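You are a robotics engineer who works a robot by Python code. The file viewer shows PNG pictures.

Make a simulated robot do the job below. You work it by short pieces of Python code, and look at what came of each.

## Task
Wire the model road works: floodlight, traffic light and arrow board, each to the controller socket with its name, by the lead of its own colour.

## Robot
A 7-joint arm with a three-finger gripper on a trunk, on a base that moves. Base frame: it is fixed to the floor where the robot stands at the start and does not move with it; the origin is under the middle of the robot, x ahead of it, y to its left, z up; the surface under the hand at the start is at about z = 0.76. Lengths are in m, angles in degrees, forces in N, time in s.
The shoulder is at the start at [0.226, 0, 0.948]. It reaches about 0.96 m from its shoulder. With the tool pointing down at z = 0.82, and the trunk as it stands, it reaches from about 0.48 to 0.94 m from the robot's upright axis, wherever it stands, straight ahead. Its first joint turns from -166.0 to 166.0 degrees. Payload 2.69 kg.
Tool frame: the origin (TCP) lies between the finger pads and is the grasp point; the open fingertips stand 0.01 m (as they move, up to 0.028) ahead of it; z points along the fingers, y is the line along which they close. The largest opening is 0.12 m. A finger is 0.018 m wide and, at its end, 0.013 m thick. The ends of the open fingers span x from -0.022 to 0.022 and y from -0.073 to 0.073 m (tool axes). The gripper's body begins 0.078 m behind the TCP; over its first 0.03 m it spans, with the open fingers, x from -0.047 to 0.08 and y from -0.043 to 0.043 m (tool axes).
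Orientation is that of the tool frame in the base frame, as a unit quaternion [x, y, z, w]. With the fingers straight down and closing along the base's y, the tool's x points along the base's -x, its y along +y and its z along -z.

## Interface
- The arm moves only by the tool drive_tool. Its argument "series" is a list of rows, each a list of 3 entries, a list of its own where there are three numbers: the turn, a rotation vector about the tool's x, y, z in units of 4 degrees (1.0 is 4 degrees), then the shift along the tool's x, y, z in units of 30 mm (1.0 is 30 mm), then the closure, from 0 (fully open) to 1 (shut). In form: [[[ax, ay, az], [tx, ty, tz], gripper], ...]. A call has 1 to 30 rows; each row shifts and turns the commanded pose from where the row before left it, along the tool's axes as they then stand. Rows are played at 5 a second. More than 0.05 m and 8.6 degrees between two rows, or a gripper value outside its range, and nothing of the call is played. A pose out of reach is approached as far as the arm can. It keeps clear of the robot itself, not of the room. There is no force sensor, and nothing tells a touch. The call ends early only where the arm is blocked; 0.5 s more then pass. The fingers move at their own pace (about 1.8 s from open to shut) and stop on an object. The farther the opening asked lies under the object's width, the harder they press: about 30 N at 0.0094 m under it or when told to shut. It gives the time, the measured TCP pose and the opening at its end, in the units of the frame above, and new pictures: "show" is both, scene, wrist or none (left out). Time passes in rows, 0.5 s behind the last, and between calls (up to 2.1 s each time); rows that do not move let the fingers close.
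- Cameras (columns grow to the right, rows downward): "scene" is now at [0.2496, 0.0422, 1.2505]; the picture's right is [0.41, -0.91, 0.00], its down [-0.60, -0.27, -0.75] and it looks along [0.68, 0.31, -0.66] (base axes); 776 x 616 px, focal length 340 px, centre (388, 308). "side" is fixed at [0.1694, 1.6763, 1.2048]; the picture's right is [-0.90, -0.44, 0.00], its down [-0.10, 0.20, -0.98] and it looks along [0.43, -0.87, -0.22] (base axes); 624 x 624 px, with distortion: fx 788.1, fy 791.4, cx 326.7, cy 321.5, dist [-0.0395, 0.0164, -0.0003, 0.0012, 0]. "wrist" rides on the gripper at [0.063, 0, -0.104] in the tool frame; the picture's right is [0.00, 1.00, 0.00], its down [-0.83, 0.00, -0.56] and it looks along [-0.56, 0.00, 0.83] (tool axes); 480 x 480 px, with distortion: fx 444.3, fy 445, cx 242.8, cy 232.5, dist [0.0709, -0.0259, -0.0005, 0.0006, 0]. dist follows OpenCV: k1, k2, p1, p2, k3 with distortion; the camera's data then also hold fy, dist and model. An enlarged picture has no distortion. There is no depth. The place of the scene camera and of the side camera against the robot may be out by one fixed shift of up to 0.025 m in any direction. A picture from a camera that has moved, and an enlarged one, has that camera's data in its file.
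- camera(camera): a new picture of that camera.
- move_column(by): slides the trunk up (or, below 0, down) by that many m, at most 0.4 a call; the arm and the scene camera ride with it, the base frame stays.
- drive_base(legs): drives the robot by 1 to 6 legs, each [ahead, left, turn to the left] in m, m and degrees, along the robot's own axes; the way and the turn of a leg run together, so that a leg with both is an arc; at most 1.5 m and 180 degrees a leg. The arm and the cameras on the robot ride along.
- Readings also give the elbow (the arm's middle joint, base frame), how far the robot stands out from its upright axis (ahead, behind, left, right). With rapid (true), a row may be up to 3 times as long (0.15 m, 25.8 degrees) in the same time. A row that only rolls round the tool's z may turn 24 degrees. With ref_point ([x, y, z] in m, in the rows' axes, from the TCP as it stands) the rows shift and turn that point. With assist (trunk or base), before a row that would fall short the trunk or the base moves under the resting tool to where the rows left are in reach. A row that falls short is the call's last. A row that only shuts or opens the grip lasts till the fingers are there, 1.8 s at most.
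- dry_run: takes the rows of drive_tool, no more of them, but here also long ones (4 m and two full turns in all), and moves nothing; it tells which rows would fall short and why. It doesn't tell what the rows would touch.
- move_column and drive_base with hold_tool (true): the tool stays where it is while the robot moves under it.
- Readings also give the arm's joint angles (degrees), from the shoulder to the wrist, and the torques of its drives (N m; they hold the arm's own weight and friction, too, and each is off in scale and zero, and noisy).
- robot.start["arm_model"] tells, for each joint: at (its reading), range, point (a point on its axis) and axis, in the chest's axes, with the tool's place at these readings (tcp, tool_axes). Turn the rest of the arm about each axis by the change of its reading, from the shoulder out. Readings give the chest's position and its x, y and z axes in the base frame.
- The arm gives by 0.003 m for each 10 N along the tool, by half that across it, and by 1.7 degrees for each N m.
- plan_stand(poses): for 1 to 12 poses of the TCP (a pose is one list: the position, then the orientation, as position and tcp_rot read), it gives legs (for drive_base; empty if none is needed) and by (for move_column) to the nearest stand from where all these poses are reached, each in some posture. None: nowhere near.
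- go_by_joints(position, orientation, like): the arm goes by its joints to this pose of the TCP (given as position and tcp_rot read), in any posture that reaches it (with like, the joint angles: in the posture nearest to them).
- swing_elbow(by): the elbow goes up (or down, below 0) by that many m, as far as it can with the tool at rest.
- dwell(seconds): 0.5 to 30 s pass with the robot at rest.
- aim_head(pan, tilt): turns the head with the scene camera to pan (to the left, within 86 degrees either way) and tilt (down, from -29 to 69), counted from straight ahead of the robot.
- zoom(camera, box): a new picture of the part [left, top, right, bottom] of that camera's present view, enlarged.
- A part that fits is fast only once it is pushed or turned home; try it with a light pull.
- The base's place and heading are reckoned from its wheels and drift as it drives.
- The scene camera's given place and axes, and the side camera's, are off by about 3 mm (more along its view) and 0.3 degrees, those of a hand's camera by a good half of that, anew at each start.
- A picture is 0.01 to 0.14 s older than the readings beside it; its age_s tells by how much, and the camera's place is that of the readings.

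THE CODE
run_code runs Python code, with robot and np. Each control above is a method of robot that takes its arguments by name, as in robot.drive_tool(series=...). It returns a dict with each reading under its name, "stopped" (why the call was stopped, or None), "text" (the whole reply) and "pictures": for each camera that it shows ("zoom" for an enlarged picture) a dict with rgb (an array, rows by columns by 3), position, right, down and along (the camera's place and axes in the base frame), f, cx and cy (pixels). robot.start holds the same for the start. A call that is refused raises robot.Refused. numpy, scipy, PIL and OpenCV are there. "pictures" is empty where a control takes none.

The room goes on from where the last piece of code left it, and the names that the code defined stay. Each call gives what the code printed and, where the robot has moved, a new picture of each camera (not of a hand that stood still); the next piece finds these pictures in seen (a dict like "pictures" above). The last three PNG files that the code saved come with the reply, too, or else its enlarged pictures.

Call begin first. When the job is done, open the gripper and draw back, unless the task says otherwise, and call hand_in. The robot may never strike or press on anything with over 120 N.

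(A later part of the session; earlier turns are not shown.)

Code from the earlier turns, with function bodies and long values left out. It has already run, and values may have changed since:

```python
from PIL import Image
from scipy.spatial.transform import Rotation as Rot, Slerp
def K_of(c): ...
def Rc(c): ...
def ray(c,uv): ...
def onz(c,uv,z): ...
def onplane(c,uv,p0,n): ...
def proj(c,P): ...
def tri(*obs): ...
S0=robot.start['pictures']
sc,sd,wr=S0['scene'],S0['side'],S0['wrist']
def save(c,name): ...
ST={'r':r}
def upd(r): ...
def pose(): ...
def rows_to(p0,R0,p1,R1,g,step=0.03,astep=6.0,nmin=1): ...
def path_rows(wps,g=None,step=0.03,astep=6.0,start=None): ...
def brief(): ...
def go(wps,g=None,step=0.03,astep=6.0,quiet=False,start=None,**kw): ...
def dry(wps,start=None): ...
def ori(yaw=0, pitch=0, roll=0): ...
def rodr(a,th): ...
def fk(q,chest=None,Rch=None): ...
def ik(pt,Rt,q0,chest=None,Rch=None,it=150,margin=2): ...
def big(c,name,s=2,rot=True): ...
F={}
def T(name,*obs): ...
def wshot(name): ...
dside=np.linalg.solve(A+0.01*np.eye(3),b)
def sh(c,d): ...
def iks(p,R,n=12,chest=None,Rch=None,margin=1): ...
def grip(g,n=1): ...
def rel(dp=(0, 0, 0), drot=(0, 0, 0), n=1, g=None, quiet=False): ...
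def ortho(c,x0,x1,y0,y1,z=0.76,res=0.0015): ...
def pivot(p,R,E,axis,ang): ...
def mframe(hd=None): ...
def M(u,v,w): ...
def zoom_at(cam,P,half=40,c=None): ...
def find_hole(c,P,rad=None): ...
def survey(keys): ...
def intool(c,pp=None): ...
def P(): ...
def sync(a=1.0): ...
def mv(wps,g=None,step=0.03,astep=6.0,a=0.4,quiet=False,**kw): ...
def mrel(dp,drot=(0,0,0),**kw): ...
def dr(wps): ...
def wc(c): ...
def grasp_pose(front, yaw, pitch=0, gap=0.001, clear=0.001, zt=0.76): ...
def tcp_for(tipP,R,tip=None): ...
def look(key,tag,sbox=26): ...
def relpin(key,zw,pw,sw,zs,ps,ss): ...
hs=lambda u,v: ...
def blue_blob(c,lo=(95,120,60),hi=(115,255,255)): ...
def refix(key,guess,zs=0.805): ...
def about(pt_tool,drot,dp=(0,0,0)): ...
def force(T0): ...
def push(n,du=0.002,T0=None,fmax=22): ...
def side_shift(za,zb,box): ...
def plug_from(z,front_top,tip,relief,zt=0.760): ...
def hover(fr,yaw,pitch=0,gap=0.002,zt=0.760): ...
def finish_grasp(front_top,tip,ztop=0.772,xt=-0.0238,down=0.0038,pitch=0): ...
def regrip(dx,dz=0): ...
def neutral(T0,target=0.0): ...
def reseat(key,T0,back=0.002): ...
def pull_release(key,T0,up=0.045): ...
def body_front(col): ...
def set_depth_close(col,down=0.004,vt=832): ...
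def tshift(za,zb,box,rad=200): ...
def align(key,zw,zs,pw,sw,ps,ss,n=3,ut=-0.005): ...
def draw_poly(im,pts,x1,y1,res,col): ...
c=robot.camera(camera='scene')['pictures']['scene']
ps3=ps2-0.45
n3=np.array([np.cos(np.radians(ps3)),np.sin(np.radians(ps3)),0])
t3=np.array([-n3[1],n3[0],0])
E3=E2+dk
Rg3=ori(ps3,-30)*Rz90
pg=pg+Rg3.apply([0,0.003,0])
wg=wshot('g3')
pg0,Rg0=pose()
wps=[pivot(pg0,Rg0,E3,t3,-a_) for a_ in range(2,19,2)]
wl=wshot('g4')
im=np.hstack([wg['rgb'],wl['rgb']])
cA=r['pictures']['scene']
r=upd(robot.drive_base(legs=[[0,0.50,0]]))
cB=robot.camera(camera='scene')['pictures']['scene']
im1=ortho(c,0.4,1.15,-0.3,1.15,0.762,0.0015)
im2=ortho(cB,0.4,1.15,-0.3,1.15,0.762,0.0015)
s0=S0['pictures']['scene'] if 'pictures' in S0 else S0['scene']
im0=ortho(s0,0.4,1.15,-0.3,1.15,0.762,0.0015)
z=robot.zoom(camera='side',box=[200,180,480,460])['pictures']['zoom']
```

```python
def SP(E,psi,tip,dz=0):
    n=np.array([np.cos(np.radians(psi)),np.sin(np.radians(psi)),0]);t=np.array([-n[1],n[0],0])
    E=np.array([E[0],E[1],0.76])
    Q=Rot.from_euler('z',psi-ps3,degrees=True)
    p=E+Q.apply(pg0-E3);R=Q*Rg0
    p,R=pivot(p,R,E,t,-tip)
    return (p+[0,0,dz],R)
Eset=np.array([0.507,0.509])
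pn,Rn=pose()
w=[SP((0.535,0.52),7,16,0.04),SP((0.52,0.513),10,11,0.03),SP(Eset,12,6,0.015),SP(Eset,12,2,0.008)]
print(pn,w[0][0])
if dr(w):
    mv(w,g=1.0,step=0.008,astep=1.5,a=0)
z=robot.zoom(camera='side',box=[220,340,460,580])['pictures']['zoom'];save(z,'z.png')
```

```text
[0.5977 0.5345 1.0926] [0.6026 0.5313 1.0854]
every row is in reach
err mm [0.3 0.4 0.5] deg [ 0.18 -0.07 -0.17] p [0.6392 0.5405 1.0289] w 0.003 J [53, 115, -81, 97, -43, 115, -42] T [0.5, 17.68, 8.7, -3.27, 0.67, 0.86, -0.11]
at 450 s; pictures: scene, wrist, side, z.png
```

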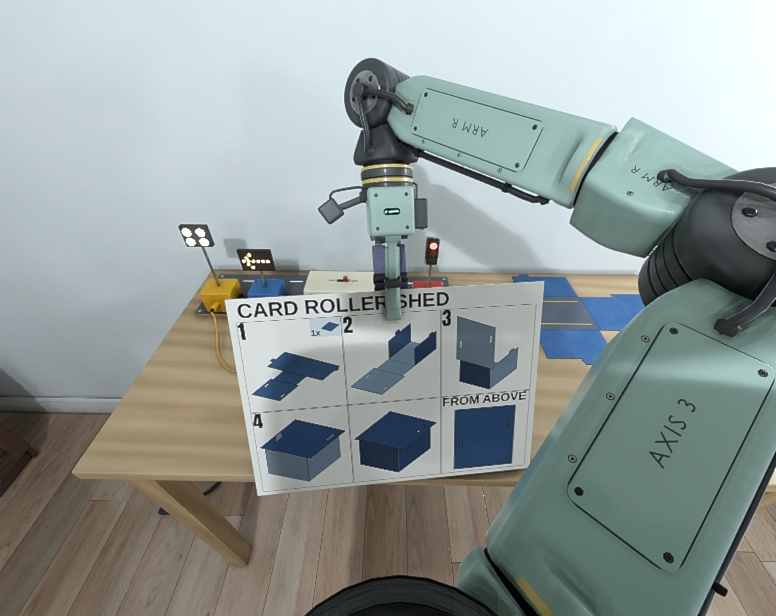

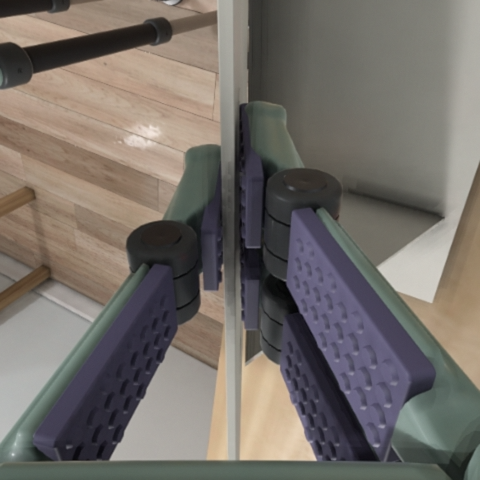

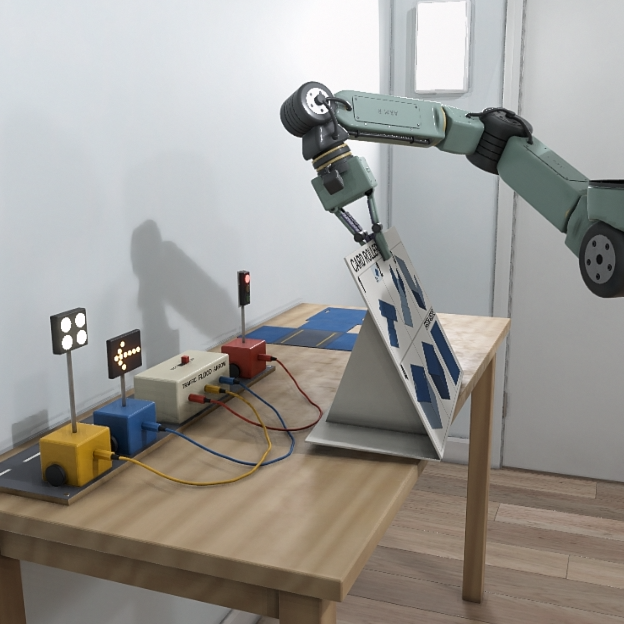

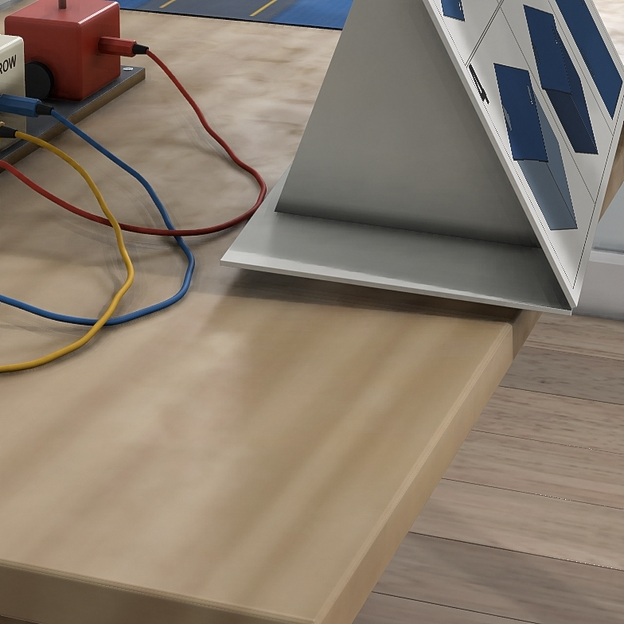

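```python
T0=np.array(ST['r']['joint torques'])
mv([SP(Eset,12,1,0.004),SP(Eset,12,0,0.0012)],g=1.0,step=0.003,astep=0.5,a=0)
print(force(T0))
mv([SP(Eset,12,0,0.0)],g=1.0,step=0.003,astep=0.5,a=0)
print(force(T0))
z=robot.zoom(camera='side',box=[260,380,380,500])['pictures']['zoom'];save(z,'z.png')
z2=robot.zoom(camera='side',box=[350,380,470,500])['pictures']['zoom']
Image.fromarray(np.hstack([z['rgb'],z2['rgb']])).save('z.png')
```

```text
err mm [ 1.1  0.2 -0.3] deg [-0.02 -0.36 -0.24] p [0.6488 0.5422 1.0164] w 0.003 J [50, 115, -84, 95, -44, 116, -43] T [0.68, 18.66, 8.25, -3.27, 0.74, 0.85, -0.16]
[-0.1655  0.0109 -0.1091]
err mm [0.7 0.6 0.9] deg [-0.13 -0.09 -0.21] p [0.6484 0.5426 1.0164] w 0.003 J [50, 115, -84, 95, -44, 116, -43] T [-0.28, 17.15, 7.35, -3.43, 0.61, 0.98, -0.23]
[-0.8688 -0.9217 -2.3298]
at 452 s; pictures: scene, wrist, side, z.png
```

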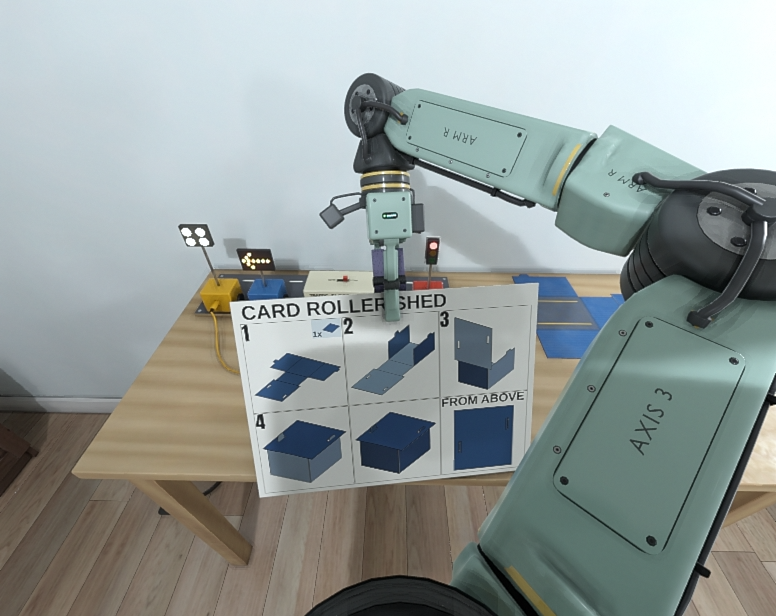

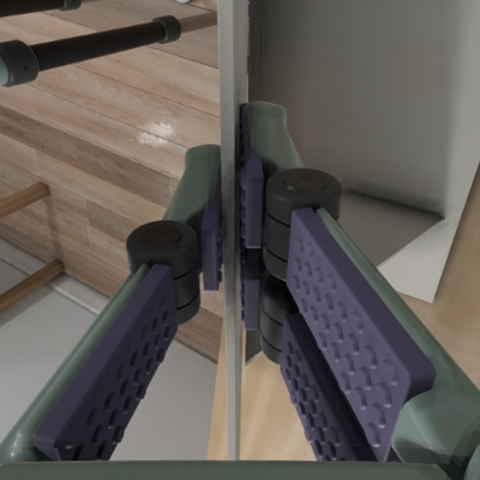

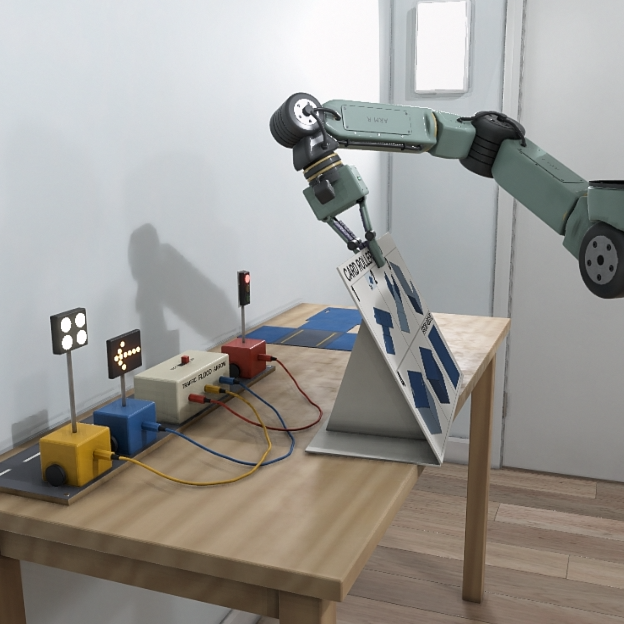

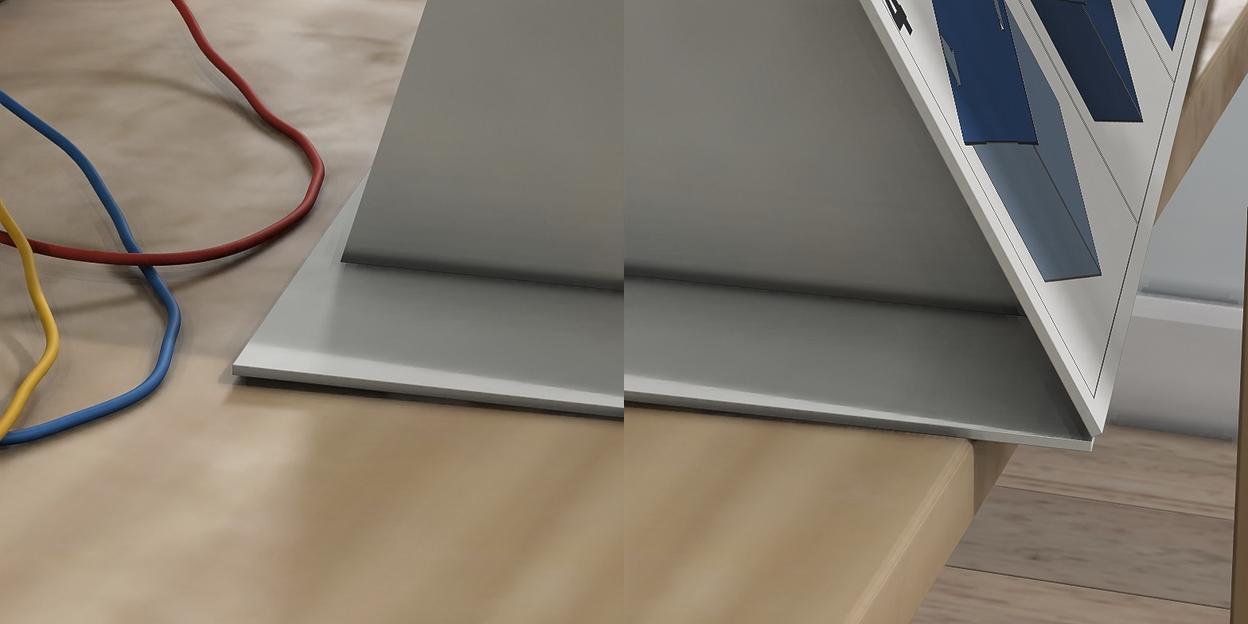

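```python
mv([SP(Eset+[0.004,0.001],12,-0.7,0.0)],g=1.0,step=0.002,astep=0.3,a=0)
print(force(T0))
grip(0.9,2);grip(0.7,3)
brief()
z=robot.zoom(camera='side',box=[260,380,380,500])['pictures']['zoom']
z2=robot.zoom(camera='side',box=[350,380,470,500])['pictures']['zoom']
Image.fromarray(np.hstack([z['rgb'],z2['rgb']])).save('z.png')
w1=wshot('g5');p1,R1=pose()
r=upd(robot.drive_base(legs=[[0.09,0.0,0]],hold_tool=True));print(r['stopped']);brief();sync()
print((pose()[0]-p1)*1000)
w2=wshot('g6')
Image.fromarray(np.hstack([w1['rgb'],w2['rgb']])).resize((1920,960),Image.LANCZOS).save('cmp.png')
```

```text
err mm [ 1.3 -0.5 -0.3] deg [-0.07  0.04 -0.21] p [0.6561 0.5431 1.0134] w 0.003 J [49, 116, -86, 93, -43, 115, -45] T [0.46, 18.41, 8.09, -3.27, 0.57, 0.86, -0.07]
[-0.0026 -0.4364 -0.4995]
t 455.4 p [0.6561, 0.5431, 1.0134] q [0.608, 0.748, -0.208, -0.166] w 0.0357 
 J [49.2, 115.6, -86.2, 93.0, -43.1, 115.4, -45.2] elb [0.5254, 0.3061, 1.1859] 
 T [-0.09, 17.49, 7.45, -3.17, 0.54, 0.66, -0.16] base [0.0366, 0.4738, 6.4] chest [0.1652, 0.49, 1.0294]
None
t 457.7 p [0.6577, 0.5444, 1.0141] q [0.608, 0.748, -0.207, -0.166] w 0.0357 
 J [60.9, 117.8, -79.0, 111.6, -36.8, 109.6, -38.4] elb [0.564, 0.2774, 1.1992] 
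 T [-0.1, 14.0, 6.7, -4.04, 0.66, 0.75, -0.18] base [0.1295, 0.4862, 6.5] chest [0.2557, 0.5003, 1.0294]
[1.6 1.3 0.7]
at 458 s; pictures: scene, wrist, side, z.png, cmp.png
```

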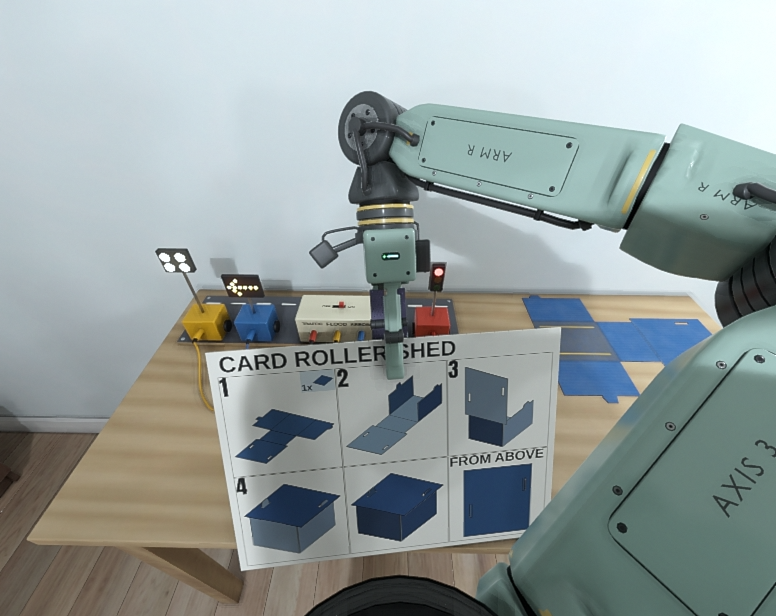

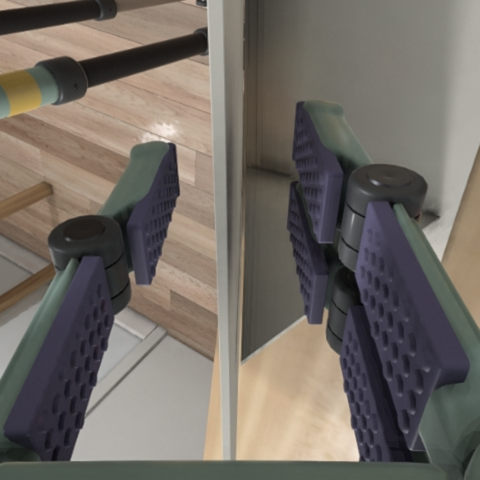

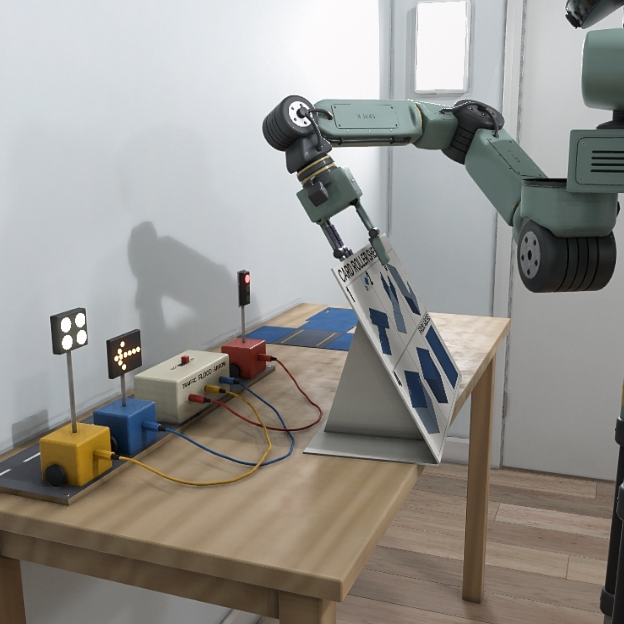

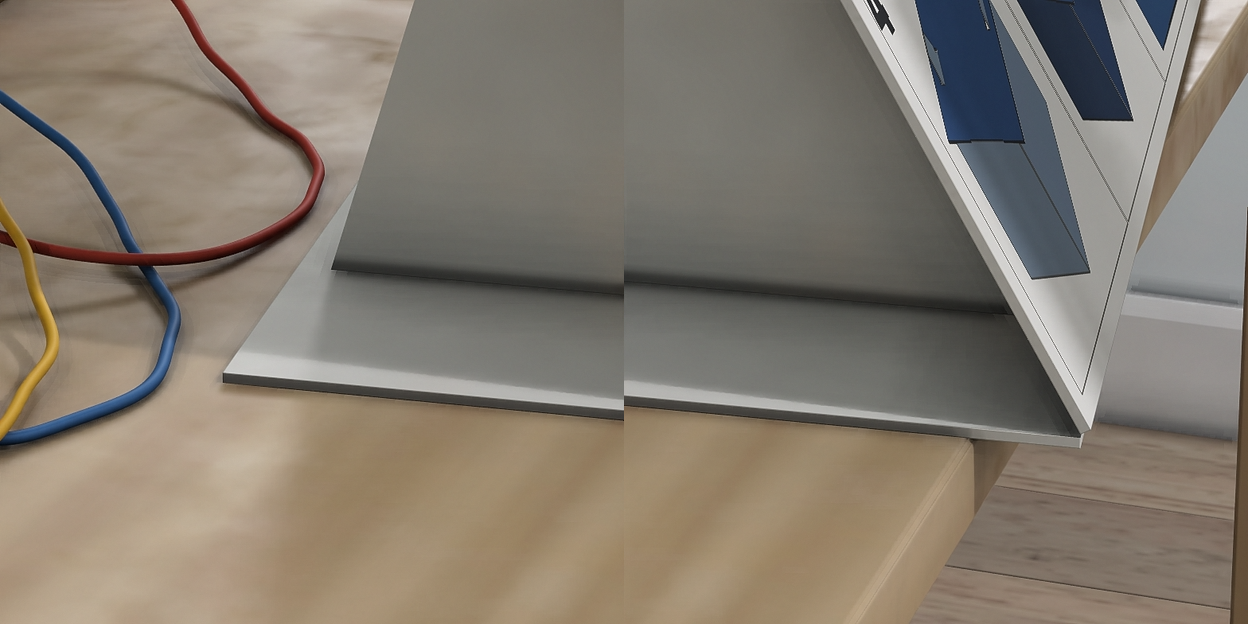

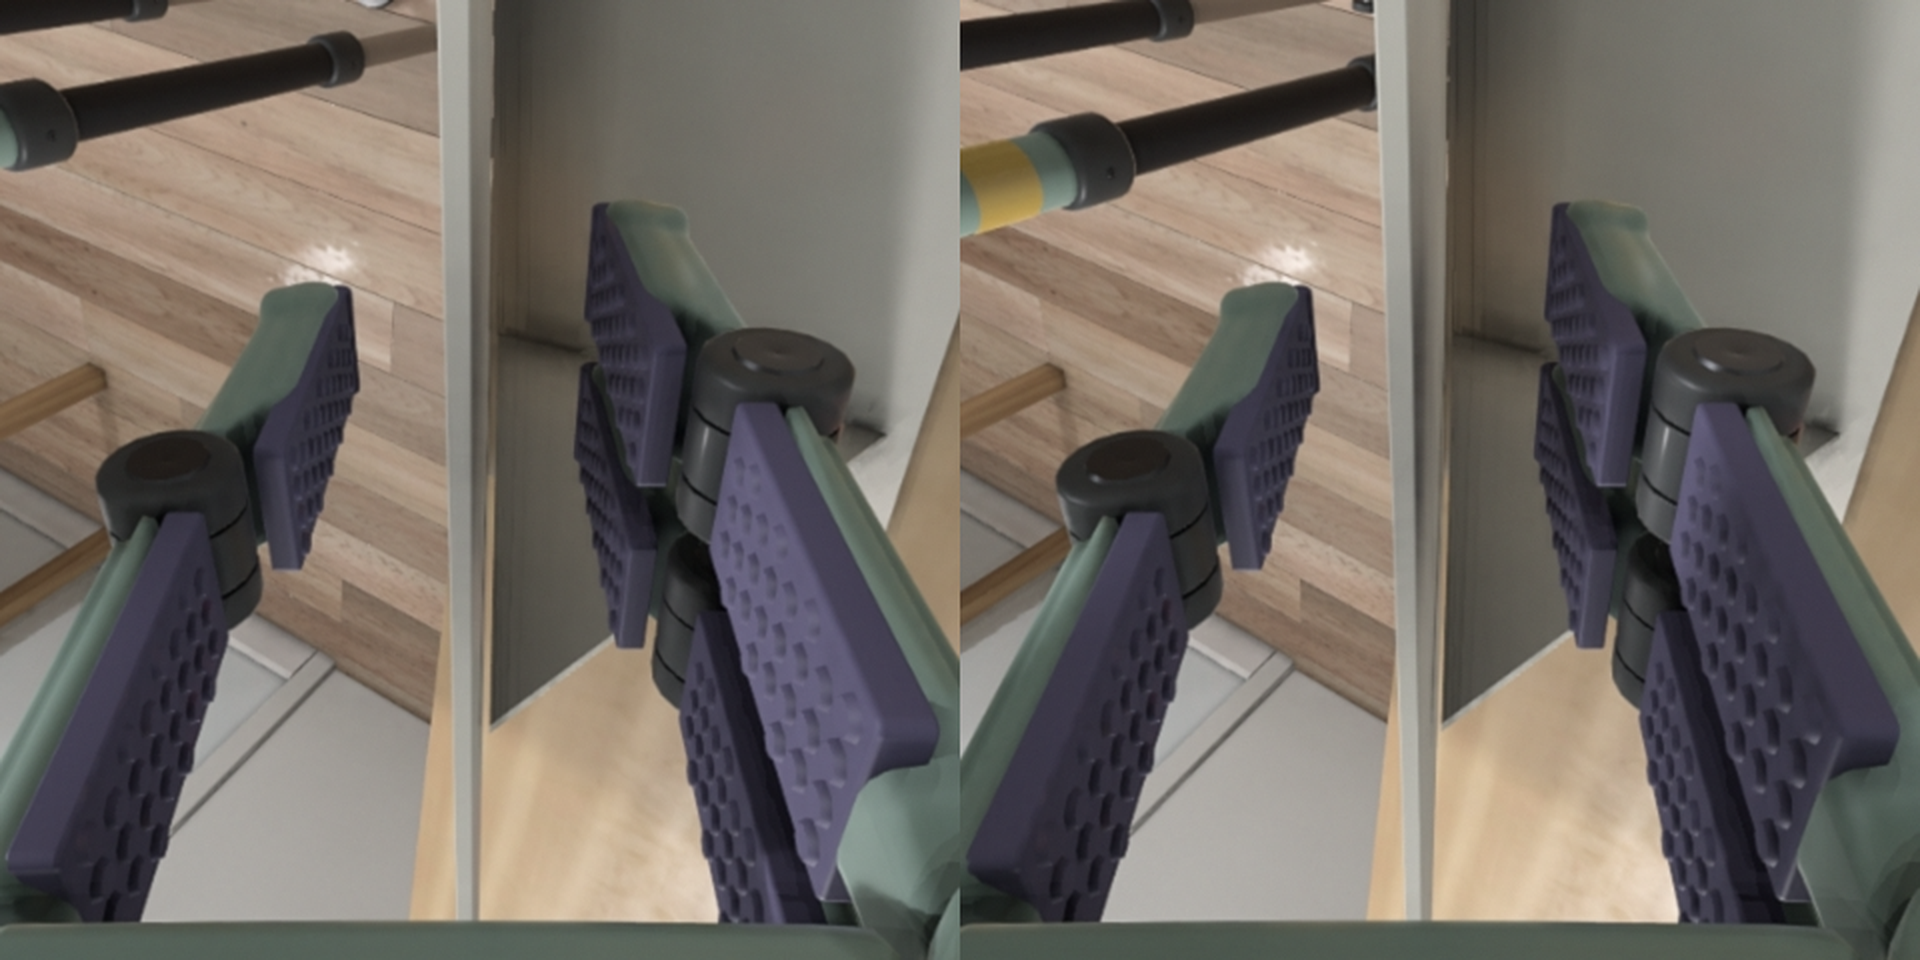

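```python
sd_=sh(sd,dside)
for nm,a_,b_,zz in [('BL',(216,446),(302.9,452.4),0.763),('FL',(345,457),(438,463.8),0.763)]:
    A=onz(sd_,a_,zz);B=onz(sd_,b_,zz);print(nm,A.round(4),B.round(4),(B-A).round(4))
p,R=pose()
mv([(p+R.apply([0,-0.0017,0]),R)],g=0.7,a=0)
grip(0.9,2);grip(1.0,3);sync(1.0)
pS,RS=pose();T0=np.array(ST['r']['joint torques'])
nS=np.array([np.cos(np.radians(12)),np.sin(np.radians(12)),0])
dr([(pS+nS*0.06,RS),(pS+nS*0.115,RS)])
for d in (0.02,0.04):
    mv([(pS+nS*d+[0,0,0.0003],RS)],g=1.0,step=0.003,a=0);print(force(T0))
z=robot.zoom(camera='side',box=[150,330,350,530])['pictures']['zoom'];save(z,'z.png')
```

```text
BL [0.7894 0.7909 0.763 ] [0.6659 0.756  0.763 ] [-0.1235 -0.0349  0.    ]
FL [0.6055 0.7446 0.763 ] [0.4818 0.7102 0.763 ] [-0.1238 -0.0345  0.    ]
err mm [-0.6 -0.3 -0.7] deg [0. 0. 0.] p [0.6557 0.5438 1.0143] w 0.0357 J [61, 118, -79, 112, -37, 110, -38] T [-0.09, 14.16, 6.76, -3.83, 0.62, 0.61, -0.2]
every row is in reach
err mm [-0.2 -0.7  0. ] deg [ 0.09 -0.07 -0.02] p [0.6753 0.5473 1.0145] w 0.0033 J [58, 117, -80, 108, -38, 111, -39] T [0.04, 14.91, 7.3, -4.19, 0.79, 0.85, -0.18]
[0.5802 0.116  2.3017]
err mm [0.1 0.2 0.2] deg [ 0.13 -0.06  0.14] p [0.6951 0.5523 1.0147] w 0.0033 J [56, 117, -82, 104, -39, 112, -40] T [0.24, 15.71, 7.84, -3.88, 0.83, 0.89, -0.17]
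[0.7138 0.3184 3.38  ]
at 465 s; pictures: scene, wrist, side, z.png
```

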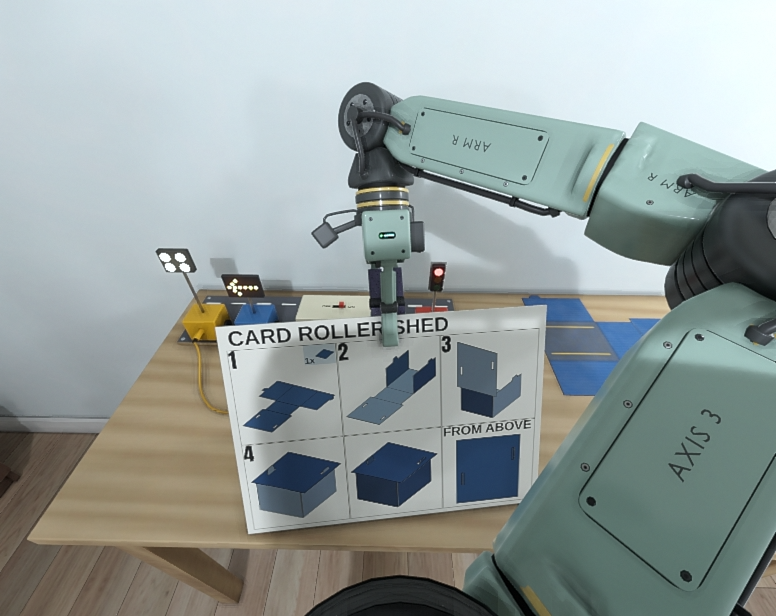

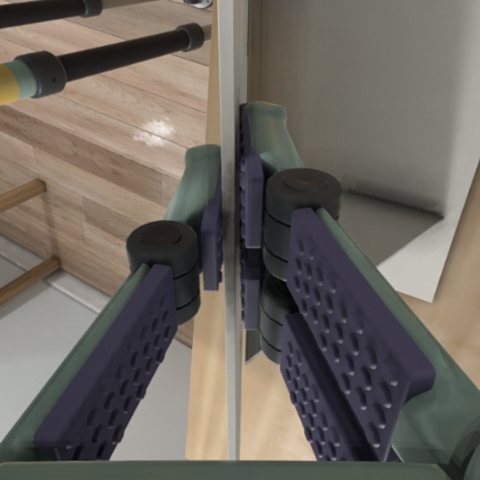

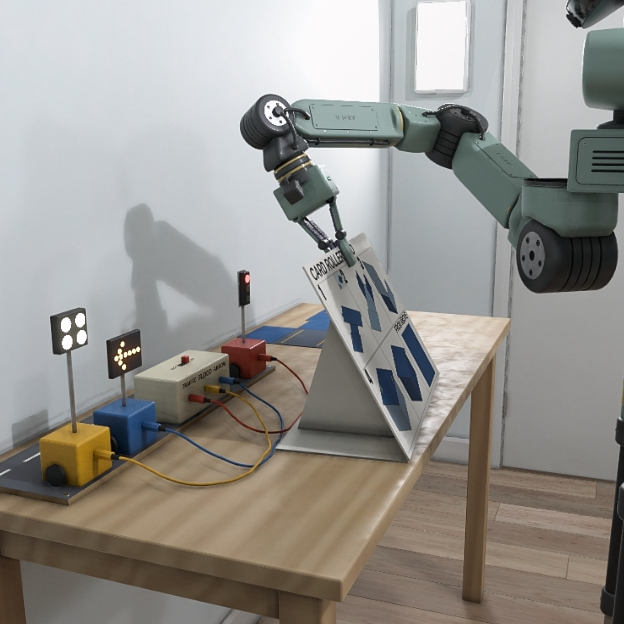

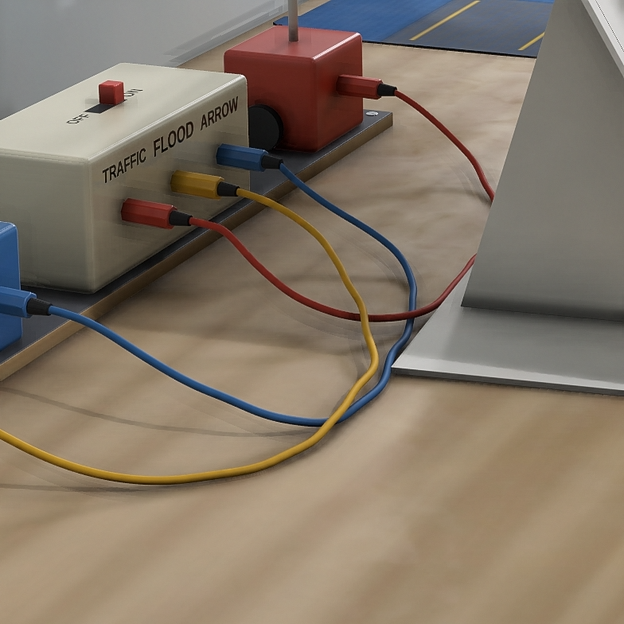

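```python
for d in (0.058,0.075):
    mv([(pS+nS*d+[0,0.002*d/0.075,0.0001],RS)],g=1.0,step=0.003,a=0);print(force(T0))
z=robot.zoom(camera='side',box=[140,320,340,520])['pictures']['zoom'];save(z,'z.png')
```

```text
err mm [-0.2 -0.7  0.5] deg [0.09 0.11 0.06] p [0.7124 0.5567 1.0148] w 0.0033 J [53, 116, -83, 100, -41, 113, -41] T [-0.04, 17.01, 7.67, -3.5, 0.47, 0.61, -0.13]
[2.0419 0.3668 2.6797]
err mm [ 1.3 -0.4  1.3] deg [ 0.13 -0.06  0.14] p [0.7306 0.561  1.0156] w 0.0033 J [50, 116, -85, 96, -42, 114, -43] T [0.7, 17.52, 8.06, -3.71, 0.73, 0.85, -0.17]
[1.6717 0.3832 4.6115]
at 468 s; pictures: scene, wrist, side, z.png
```

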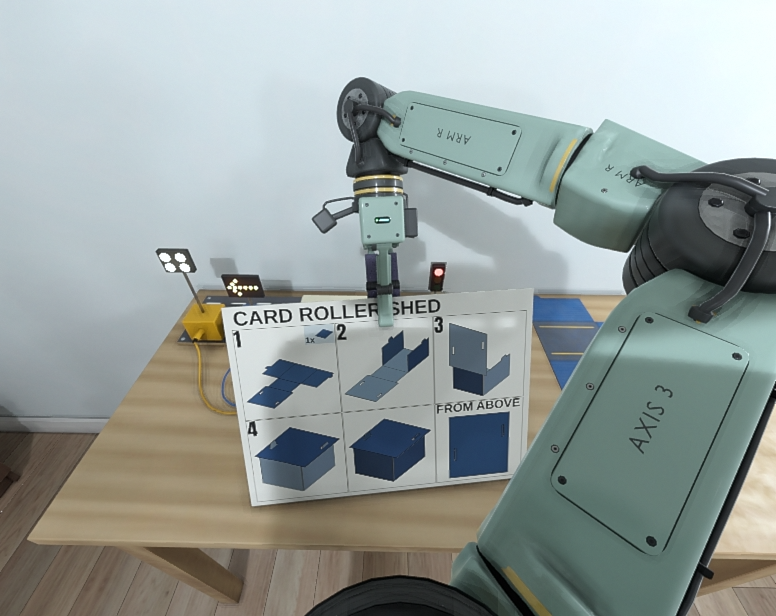

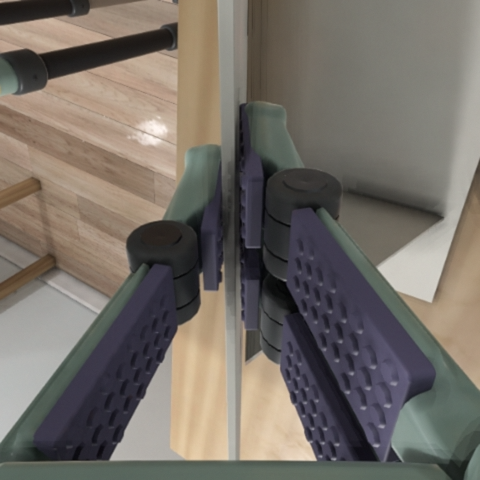

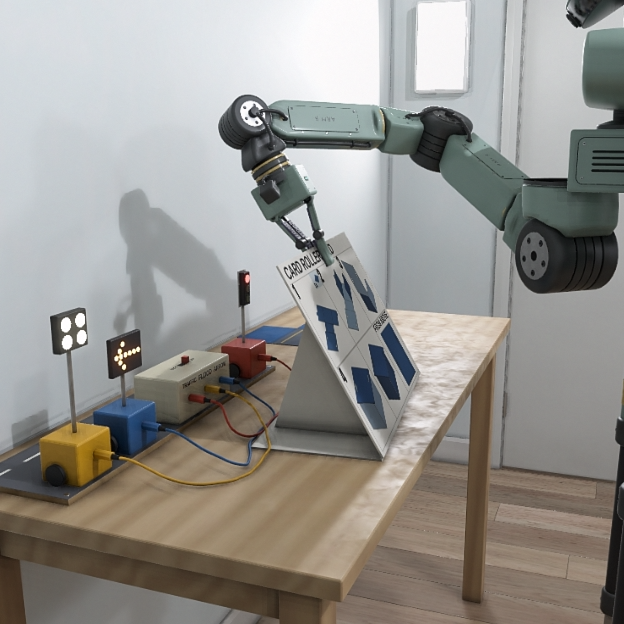

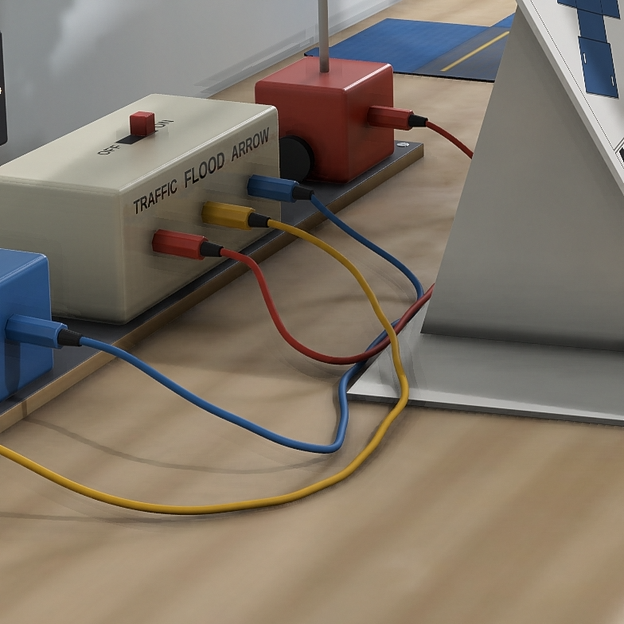

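```python
for d in (0.09,0.105):
    mv([(pS+nS*d+[0,0.006*d/0.105,-0.0004],RS)],g=1.0,step=0.003,a=0);print(force(T0))
z=robot.zoom(camera='side',box=[140,320,340,520])['pictures']['zoom'];save(z,'z.png')
```

```text
err mm [ 0.8 -0.7  0.6] deg [ 0.13 -0.06  0.14] p [0.7447 0.567  1.0144] w 0.0033 J [48, 116, -86, 93, -42, 115, -44] T [0.25, 17.87, 8.0, -3.82, 0.65, 0.85, -0.13]
[2.133  0.3628 5.0492]
err mm [ 1.  -2.1  1.3] deg [0.08 0.44 0.14] p [0.7596 0.5695 1.0151] w 0.0033 J [45, 116, -88, 89, -43, 116, -45] T [0.76, 16.75, 6.12, -3.35, -0.39, -0.09, -0.17]
[ 4.6401 -0.6954 -1.6925]
at 471 s; pictures: scene, wrist, side, z.png
```

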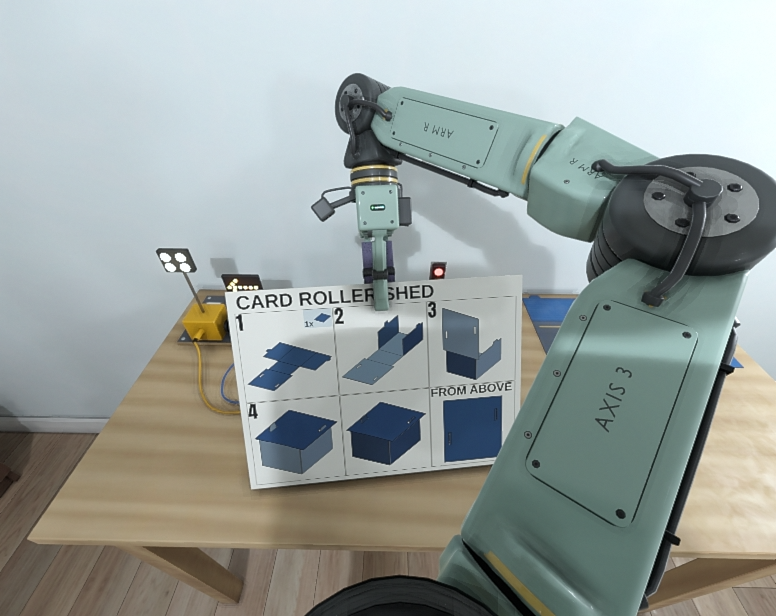

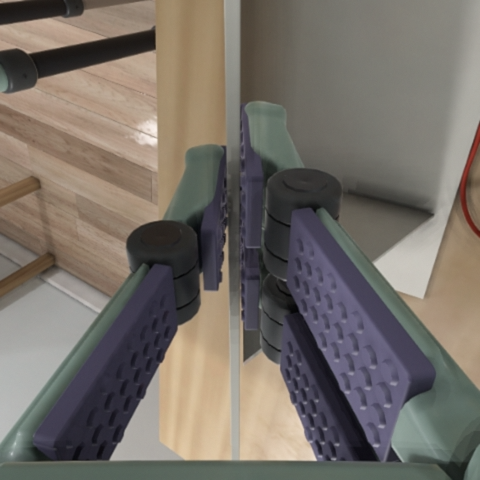

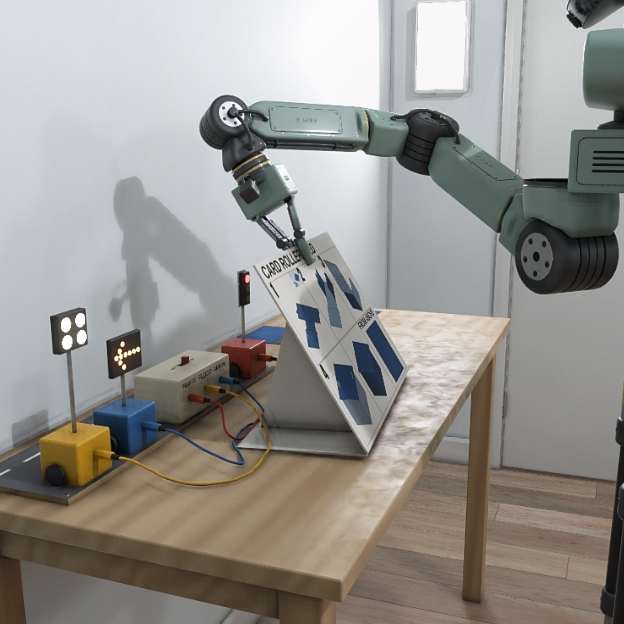

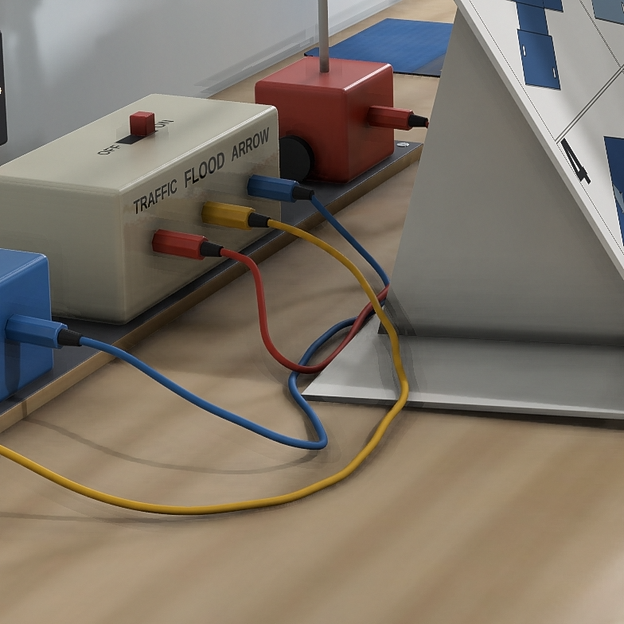

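```python
mv([(pS+nS*0.105+[0,0.006,0.0015],RS)],g=1.0,step=0.001,a=0);print(force(T0))
mv([(pS+nS*0.108+[0,0.007,0.001],RS)],g=1.0,step=0.001,a=0);print(force(T0))
z=robot.zoom(camera='side',box=[190,380,290,480])['pictures']['zoom']
z2=robot.zoom(camera='side',box=[300,380,400,480])['pictures']['zoom']
Image.fromarray(np.hstack([z['rgb'],z2['rgb']])).save('z.png')
sn=robot.camera(camera='side')['pictures']['side']
a_=Image.fromarray(sd['rgb'][200:480,180:440]).resize((780,840),Image.LANCZOS);b_=Image.fromarray(sn['rgb'][200:480,180:440]).resize((780,840),Image.LANCZOS)
Image.fromarray(np.hstack([np.array(a_),np.array(b_)])).save('cmp.png')
```

```text
err mm [ 1.5 -0.3  0.2] deg [0.16 0.2  0.04] p [0.7601 0.5713 1.0159] w 0.0033 J [45, 117, -89, 89, -42, 115, -46] T [0.65, 18.6, 7.48, -3.47, 0.09, 0.32, -0.12]
[4.2487 0.1461 3.1238]
err mm [ 0.8 -1.4  0.1] deg [0.03 0.16 0.15] p [0.7623 0.5719 1.0153] w 0.0033 J [45, 116, -89, 88, -43, 116, -46] T [-0.62, 17.15, 6.55, -3.38, 0.03, 0.14, -0.12]
[3.4998 0.1804 0.28  ]
at 473 s; pictures: scene, wrist, side, z.png, cmp.png
```

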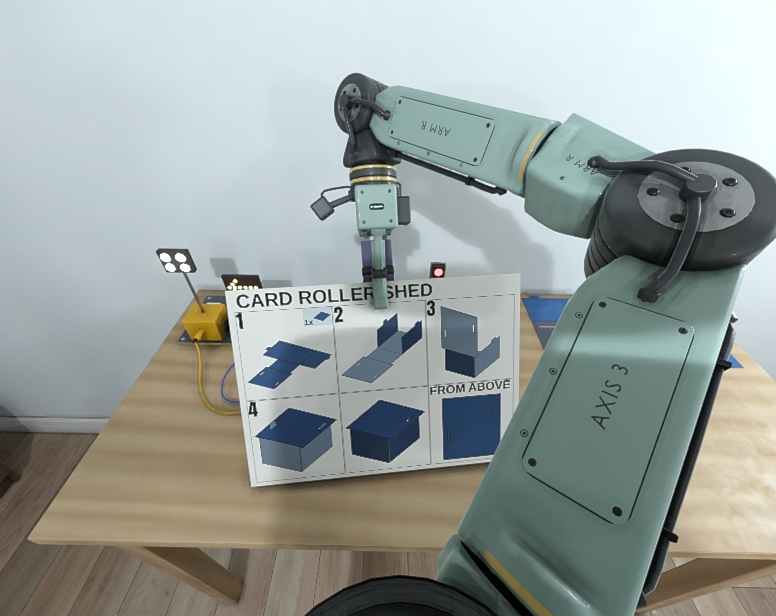

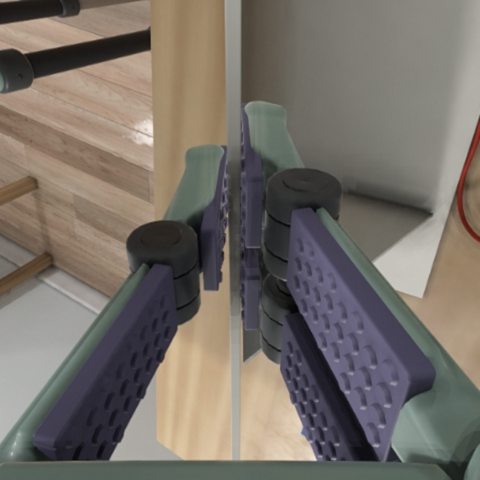

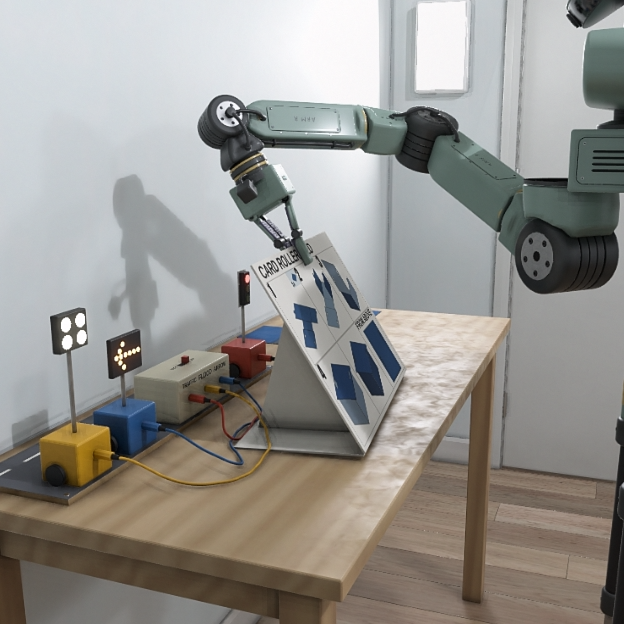

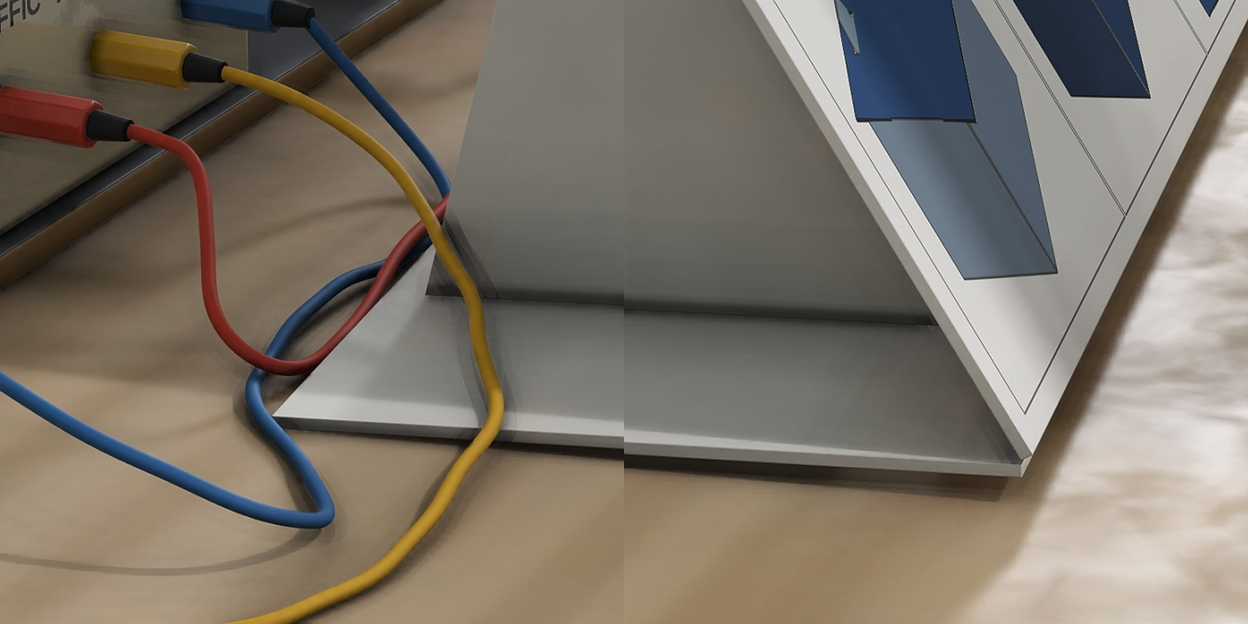

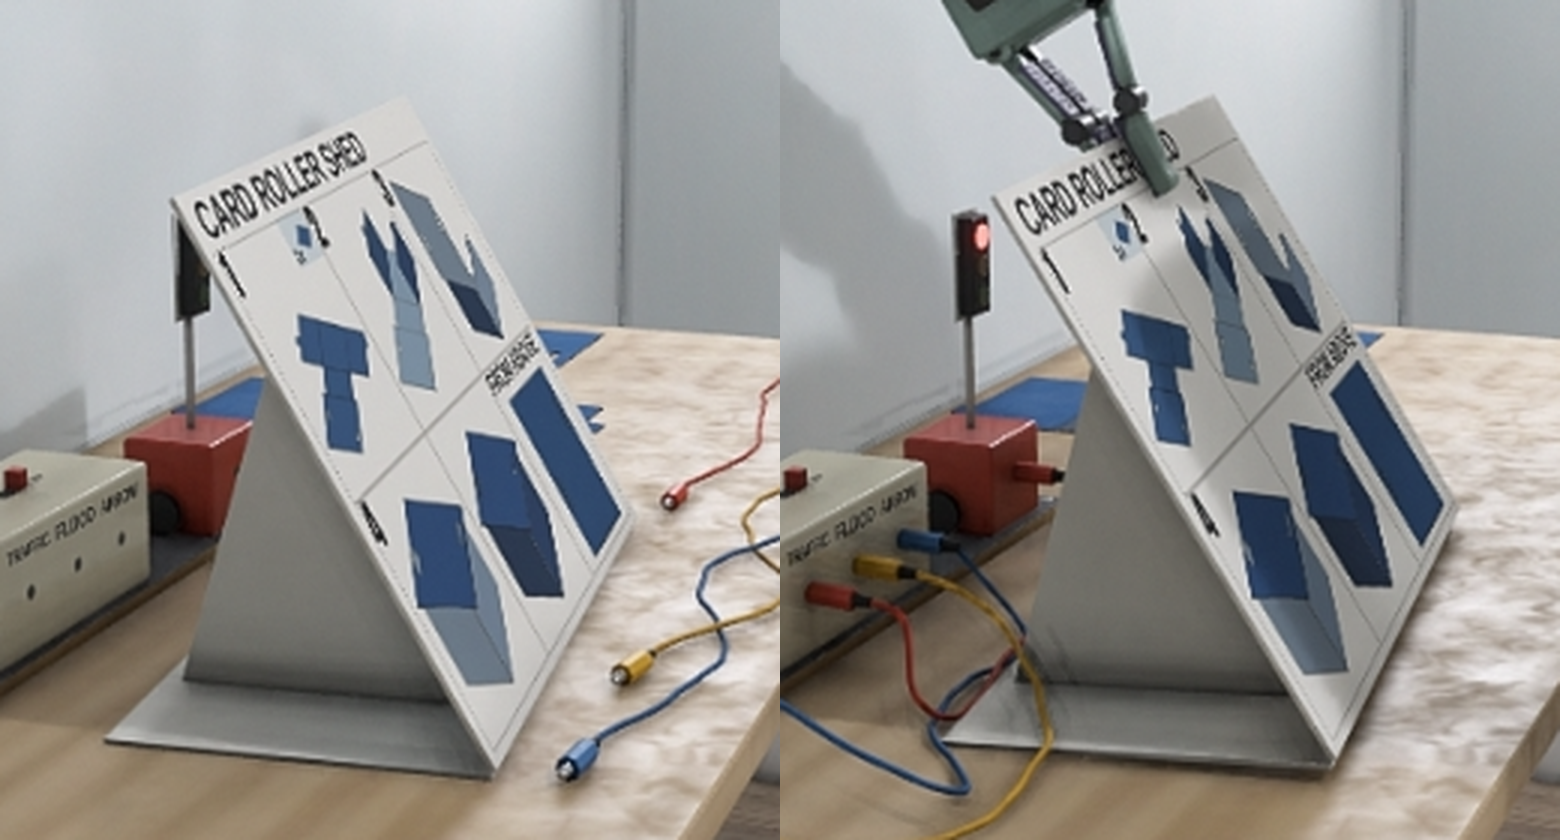

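```python
for d,dz in ((0.105,0.0007),(0.102,0.0003)):
    mv([(pS+nS*d+[0,0.006,dz],RS)],g=1.0,step=0.001,a=0);print(force(T0))
grip(0.9,2);grip(0.7,3);grip(0.4,4)
brief()
z=robot.zoom(camera='side',box=[190,380,290,480])['pictures']['zoom']
z2=robot.zoom(camera='side',box=[300,380,400,480])['pictures']['zoom']
Image.fromarray(np.hstack([z['rgb'],z2['rgb']])).save('z.png')
```

```text
err mm [ 1.8 -1.  -0.2] deg [ 0.13 -0.06  0.14] p [0.7604 0.5706 1.0147] w 0.0033 J [45, 117, -89, 89, -43, 115, -46] T [1.07, 18.29, 6.78, -3.31, -0.16, 0.44, -0.11]
[ 3.9283 -1.1586  1.6143]
err mm [ 1.5 -1.4  1. ] deg [ 0.13 -0.06  0.14] p [0.7572 0.5696 1.0155] w 0.0033 J [46, 117, -88, 90, -43, 115, -46] T [0.75, 17.64, 7.25, -3.51, 0.41, 0.61, -0.04]
[ 2.0946 -0.0842  2.7598]
t 479.1 p [0.757, 0.5696, 1.0155] q [0.607, 0.749, -0.207, -0.166] w 0.0721 
 J [45.8, 116.6, -88.4, 90.0, -42.6, 114.8, -45.8] elb [0.6286, 0.3354, 1.1901] 
 T [0.3, 18.43, 7.41, -3.33, 0.48, 0.66, -0.22] base [0.1293, 0.4862, 6.5] chest [0.2547, 0.4999, 1.0301]
at 479 s; pictures: scene, wrist, side, z.png
```

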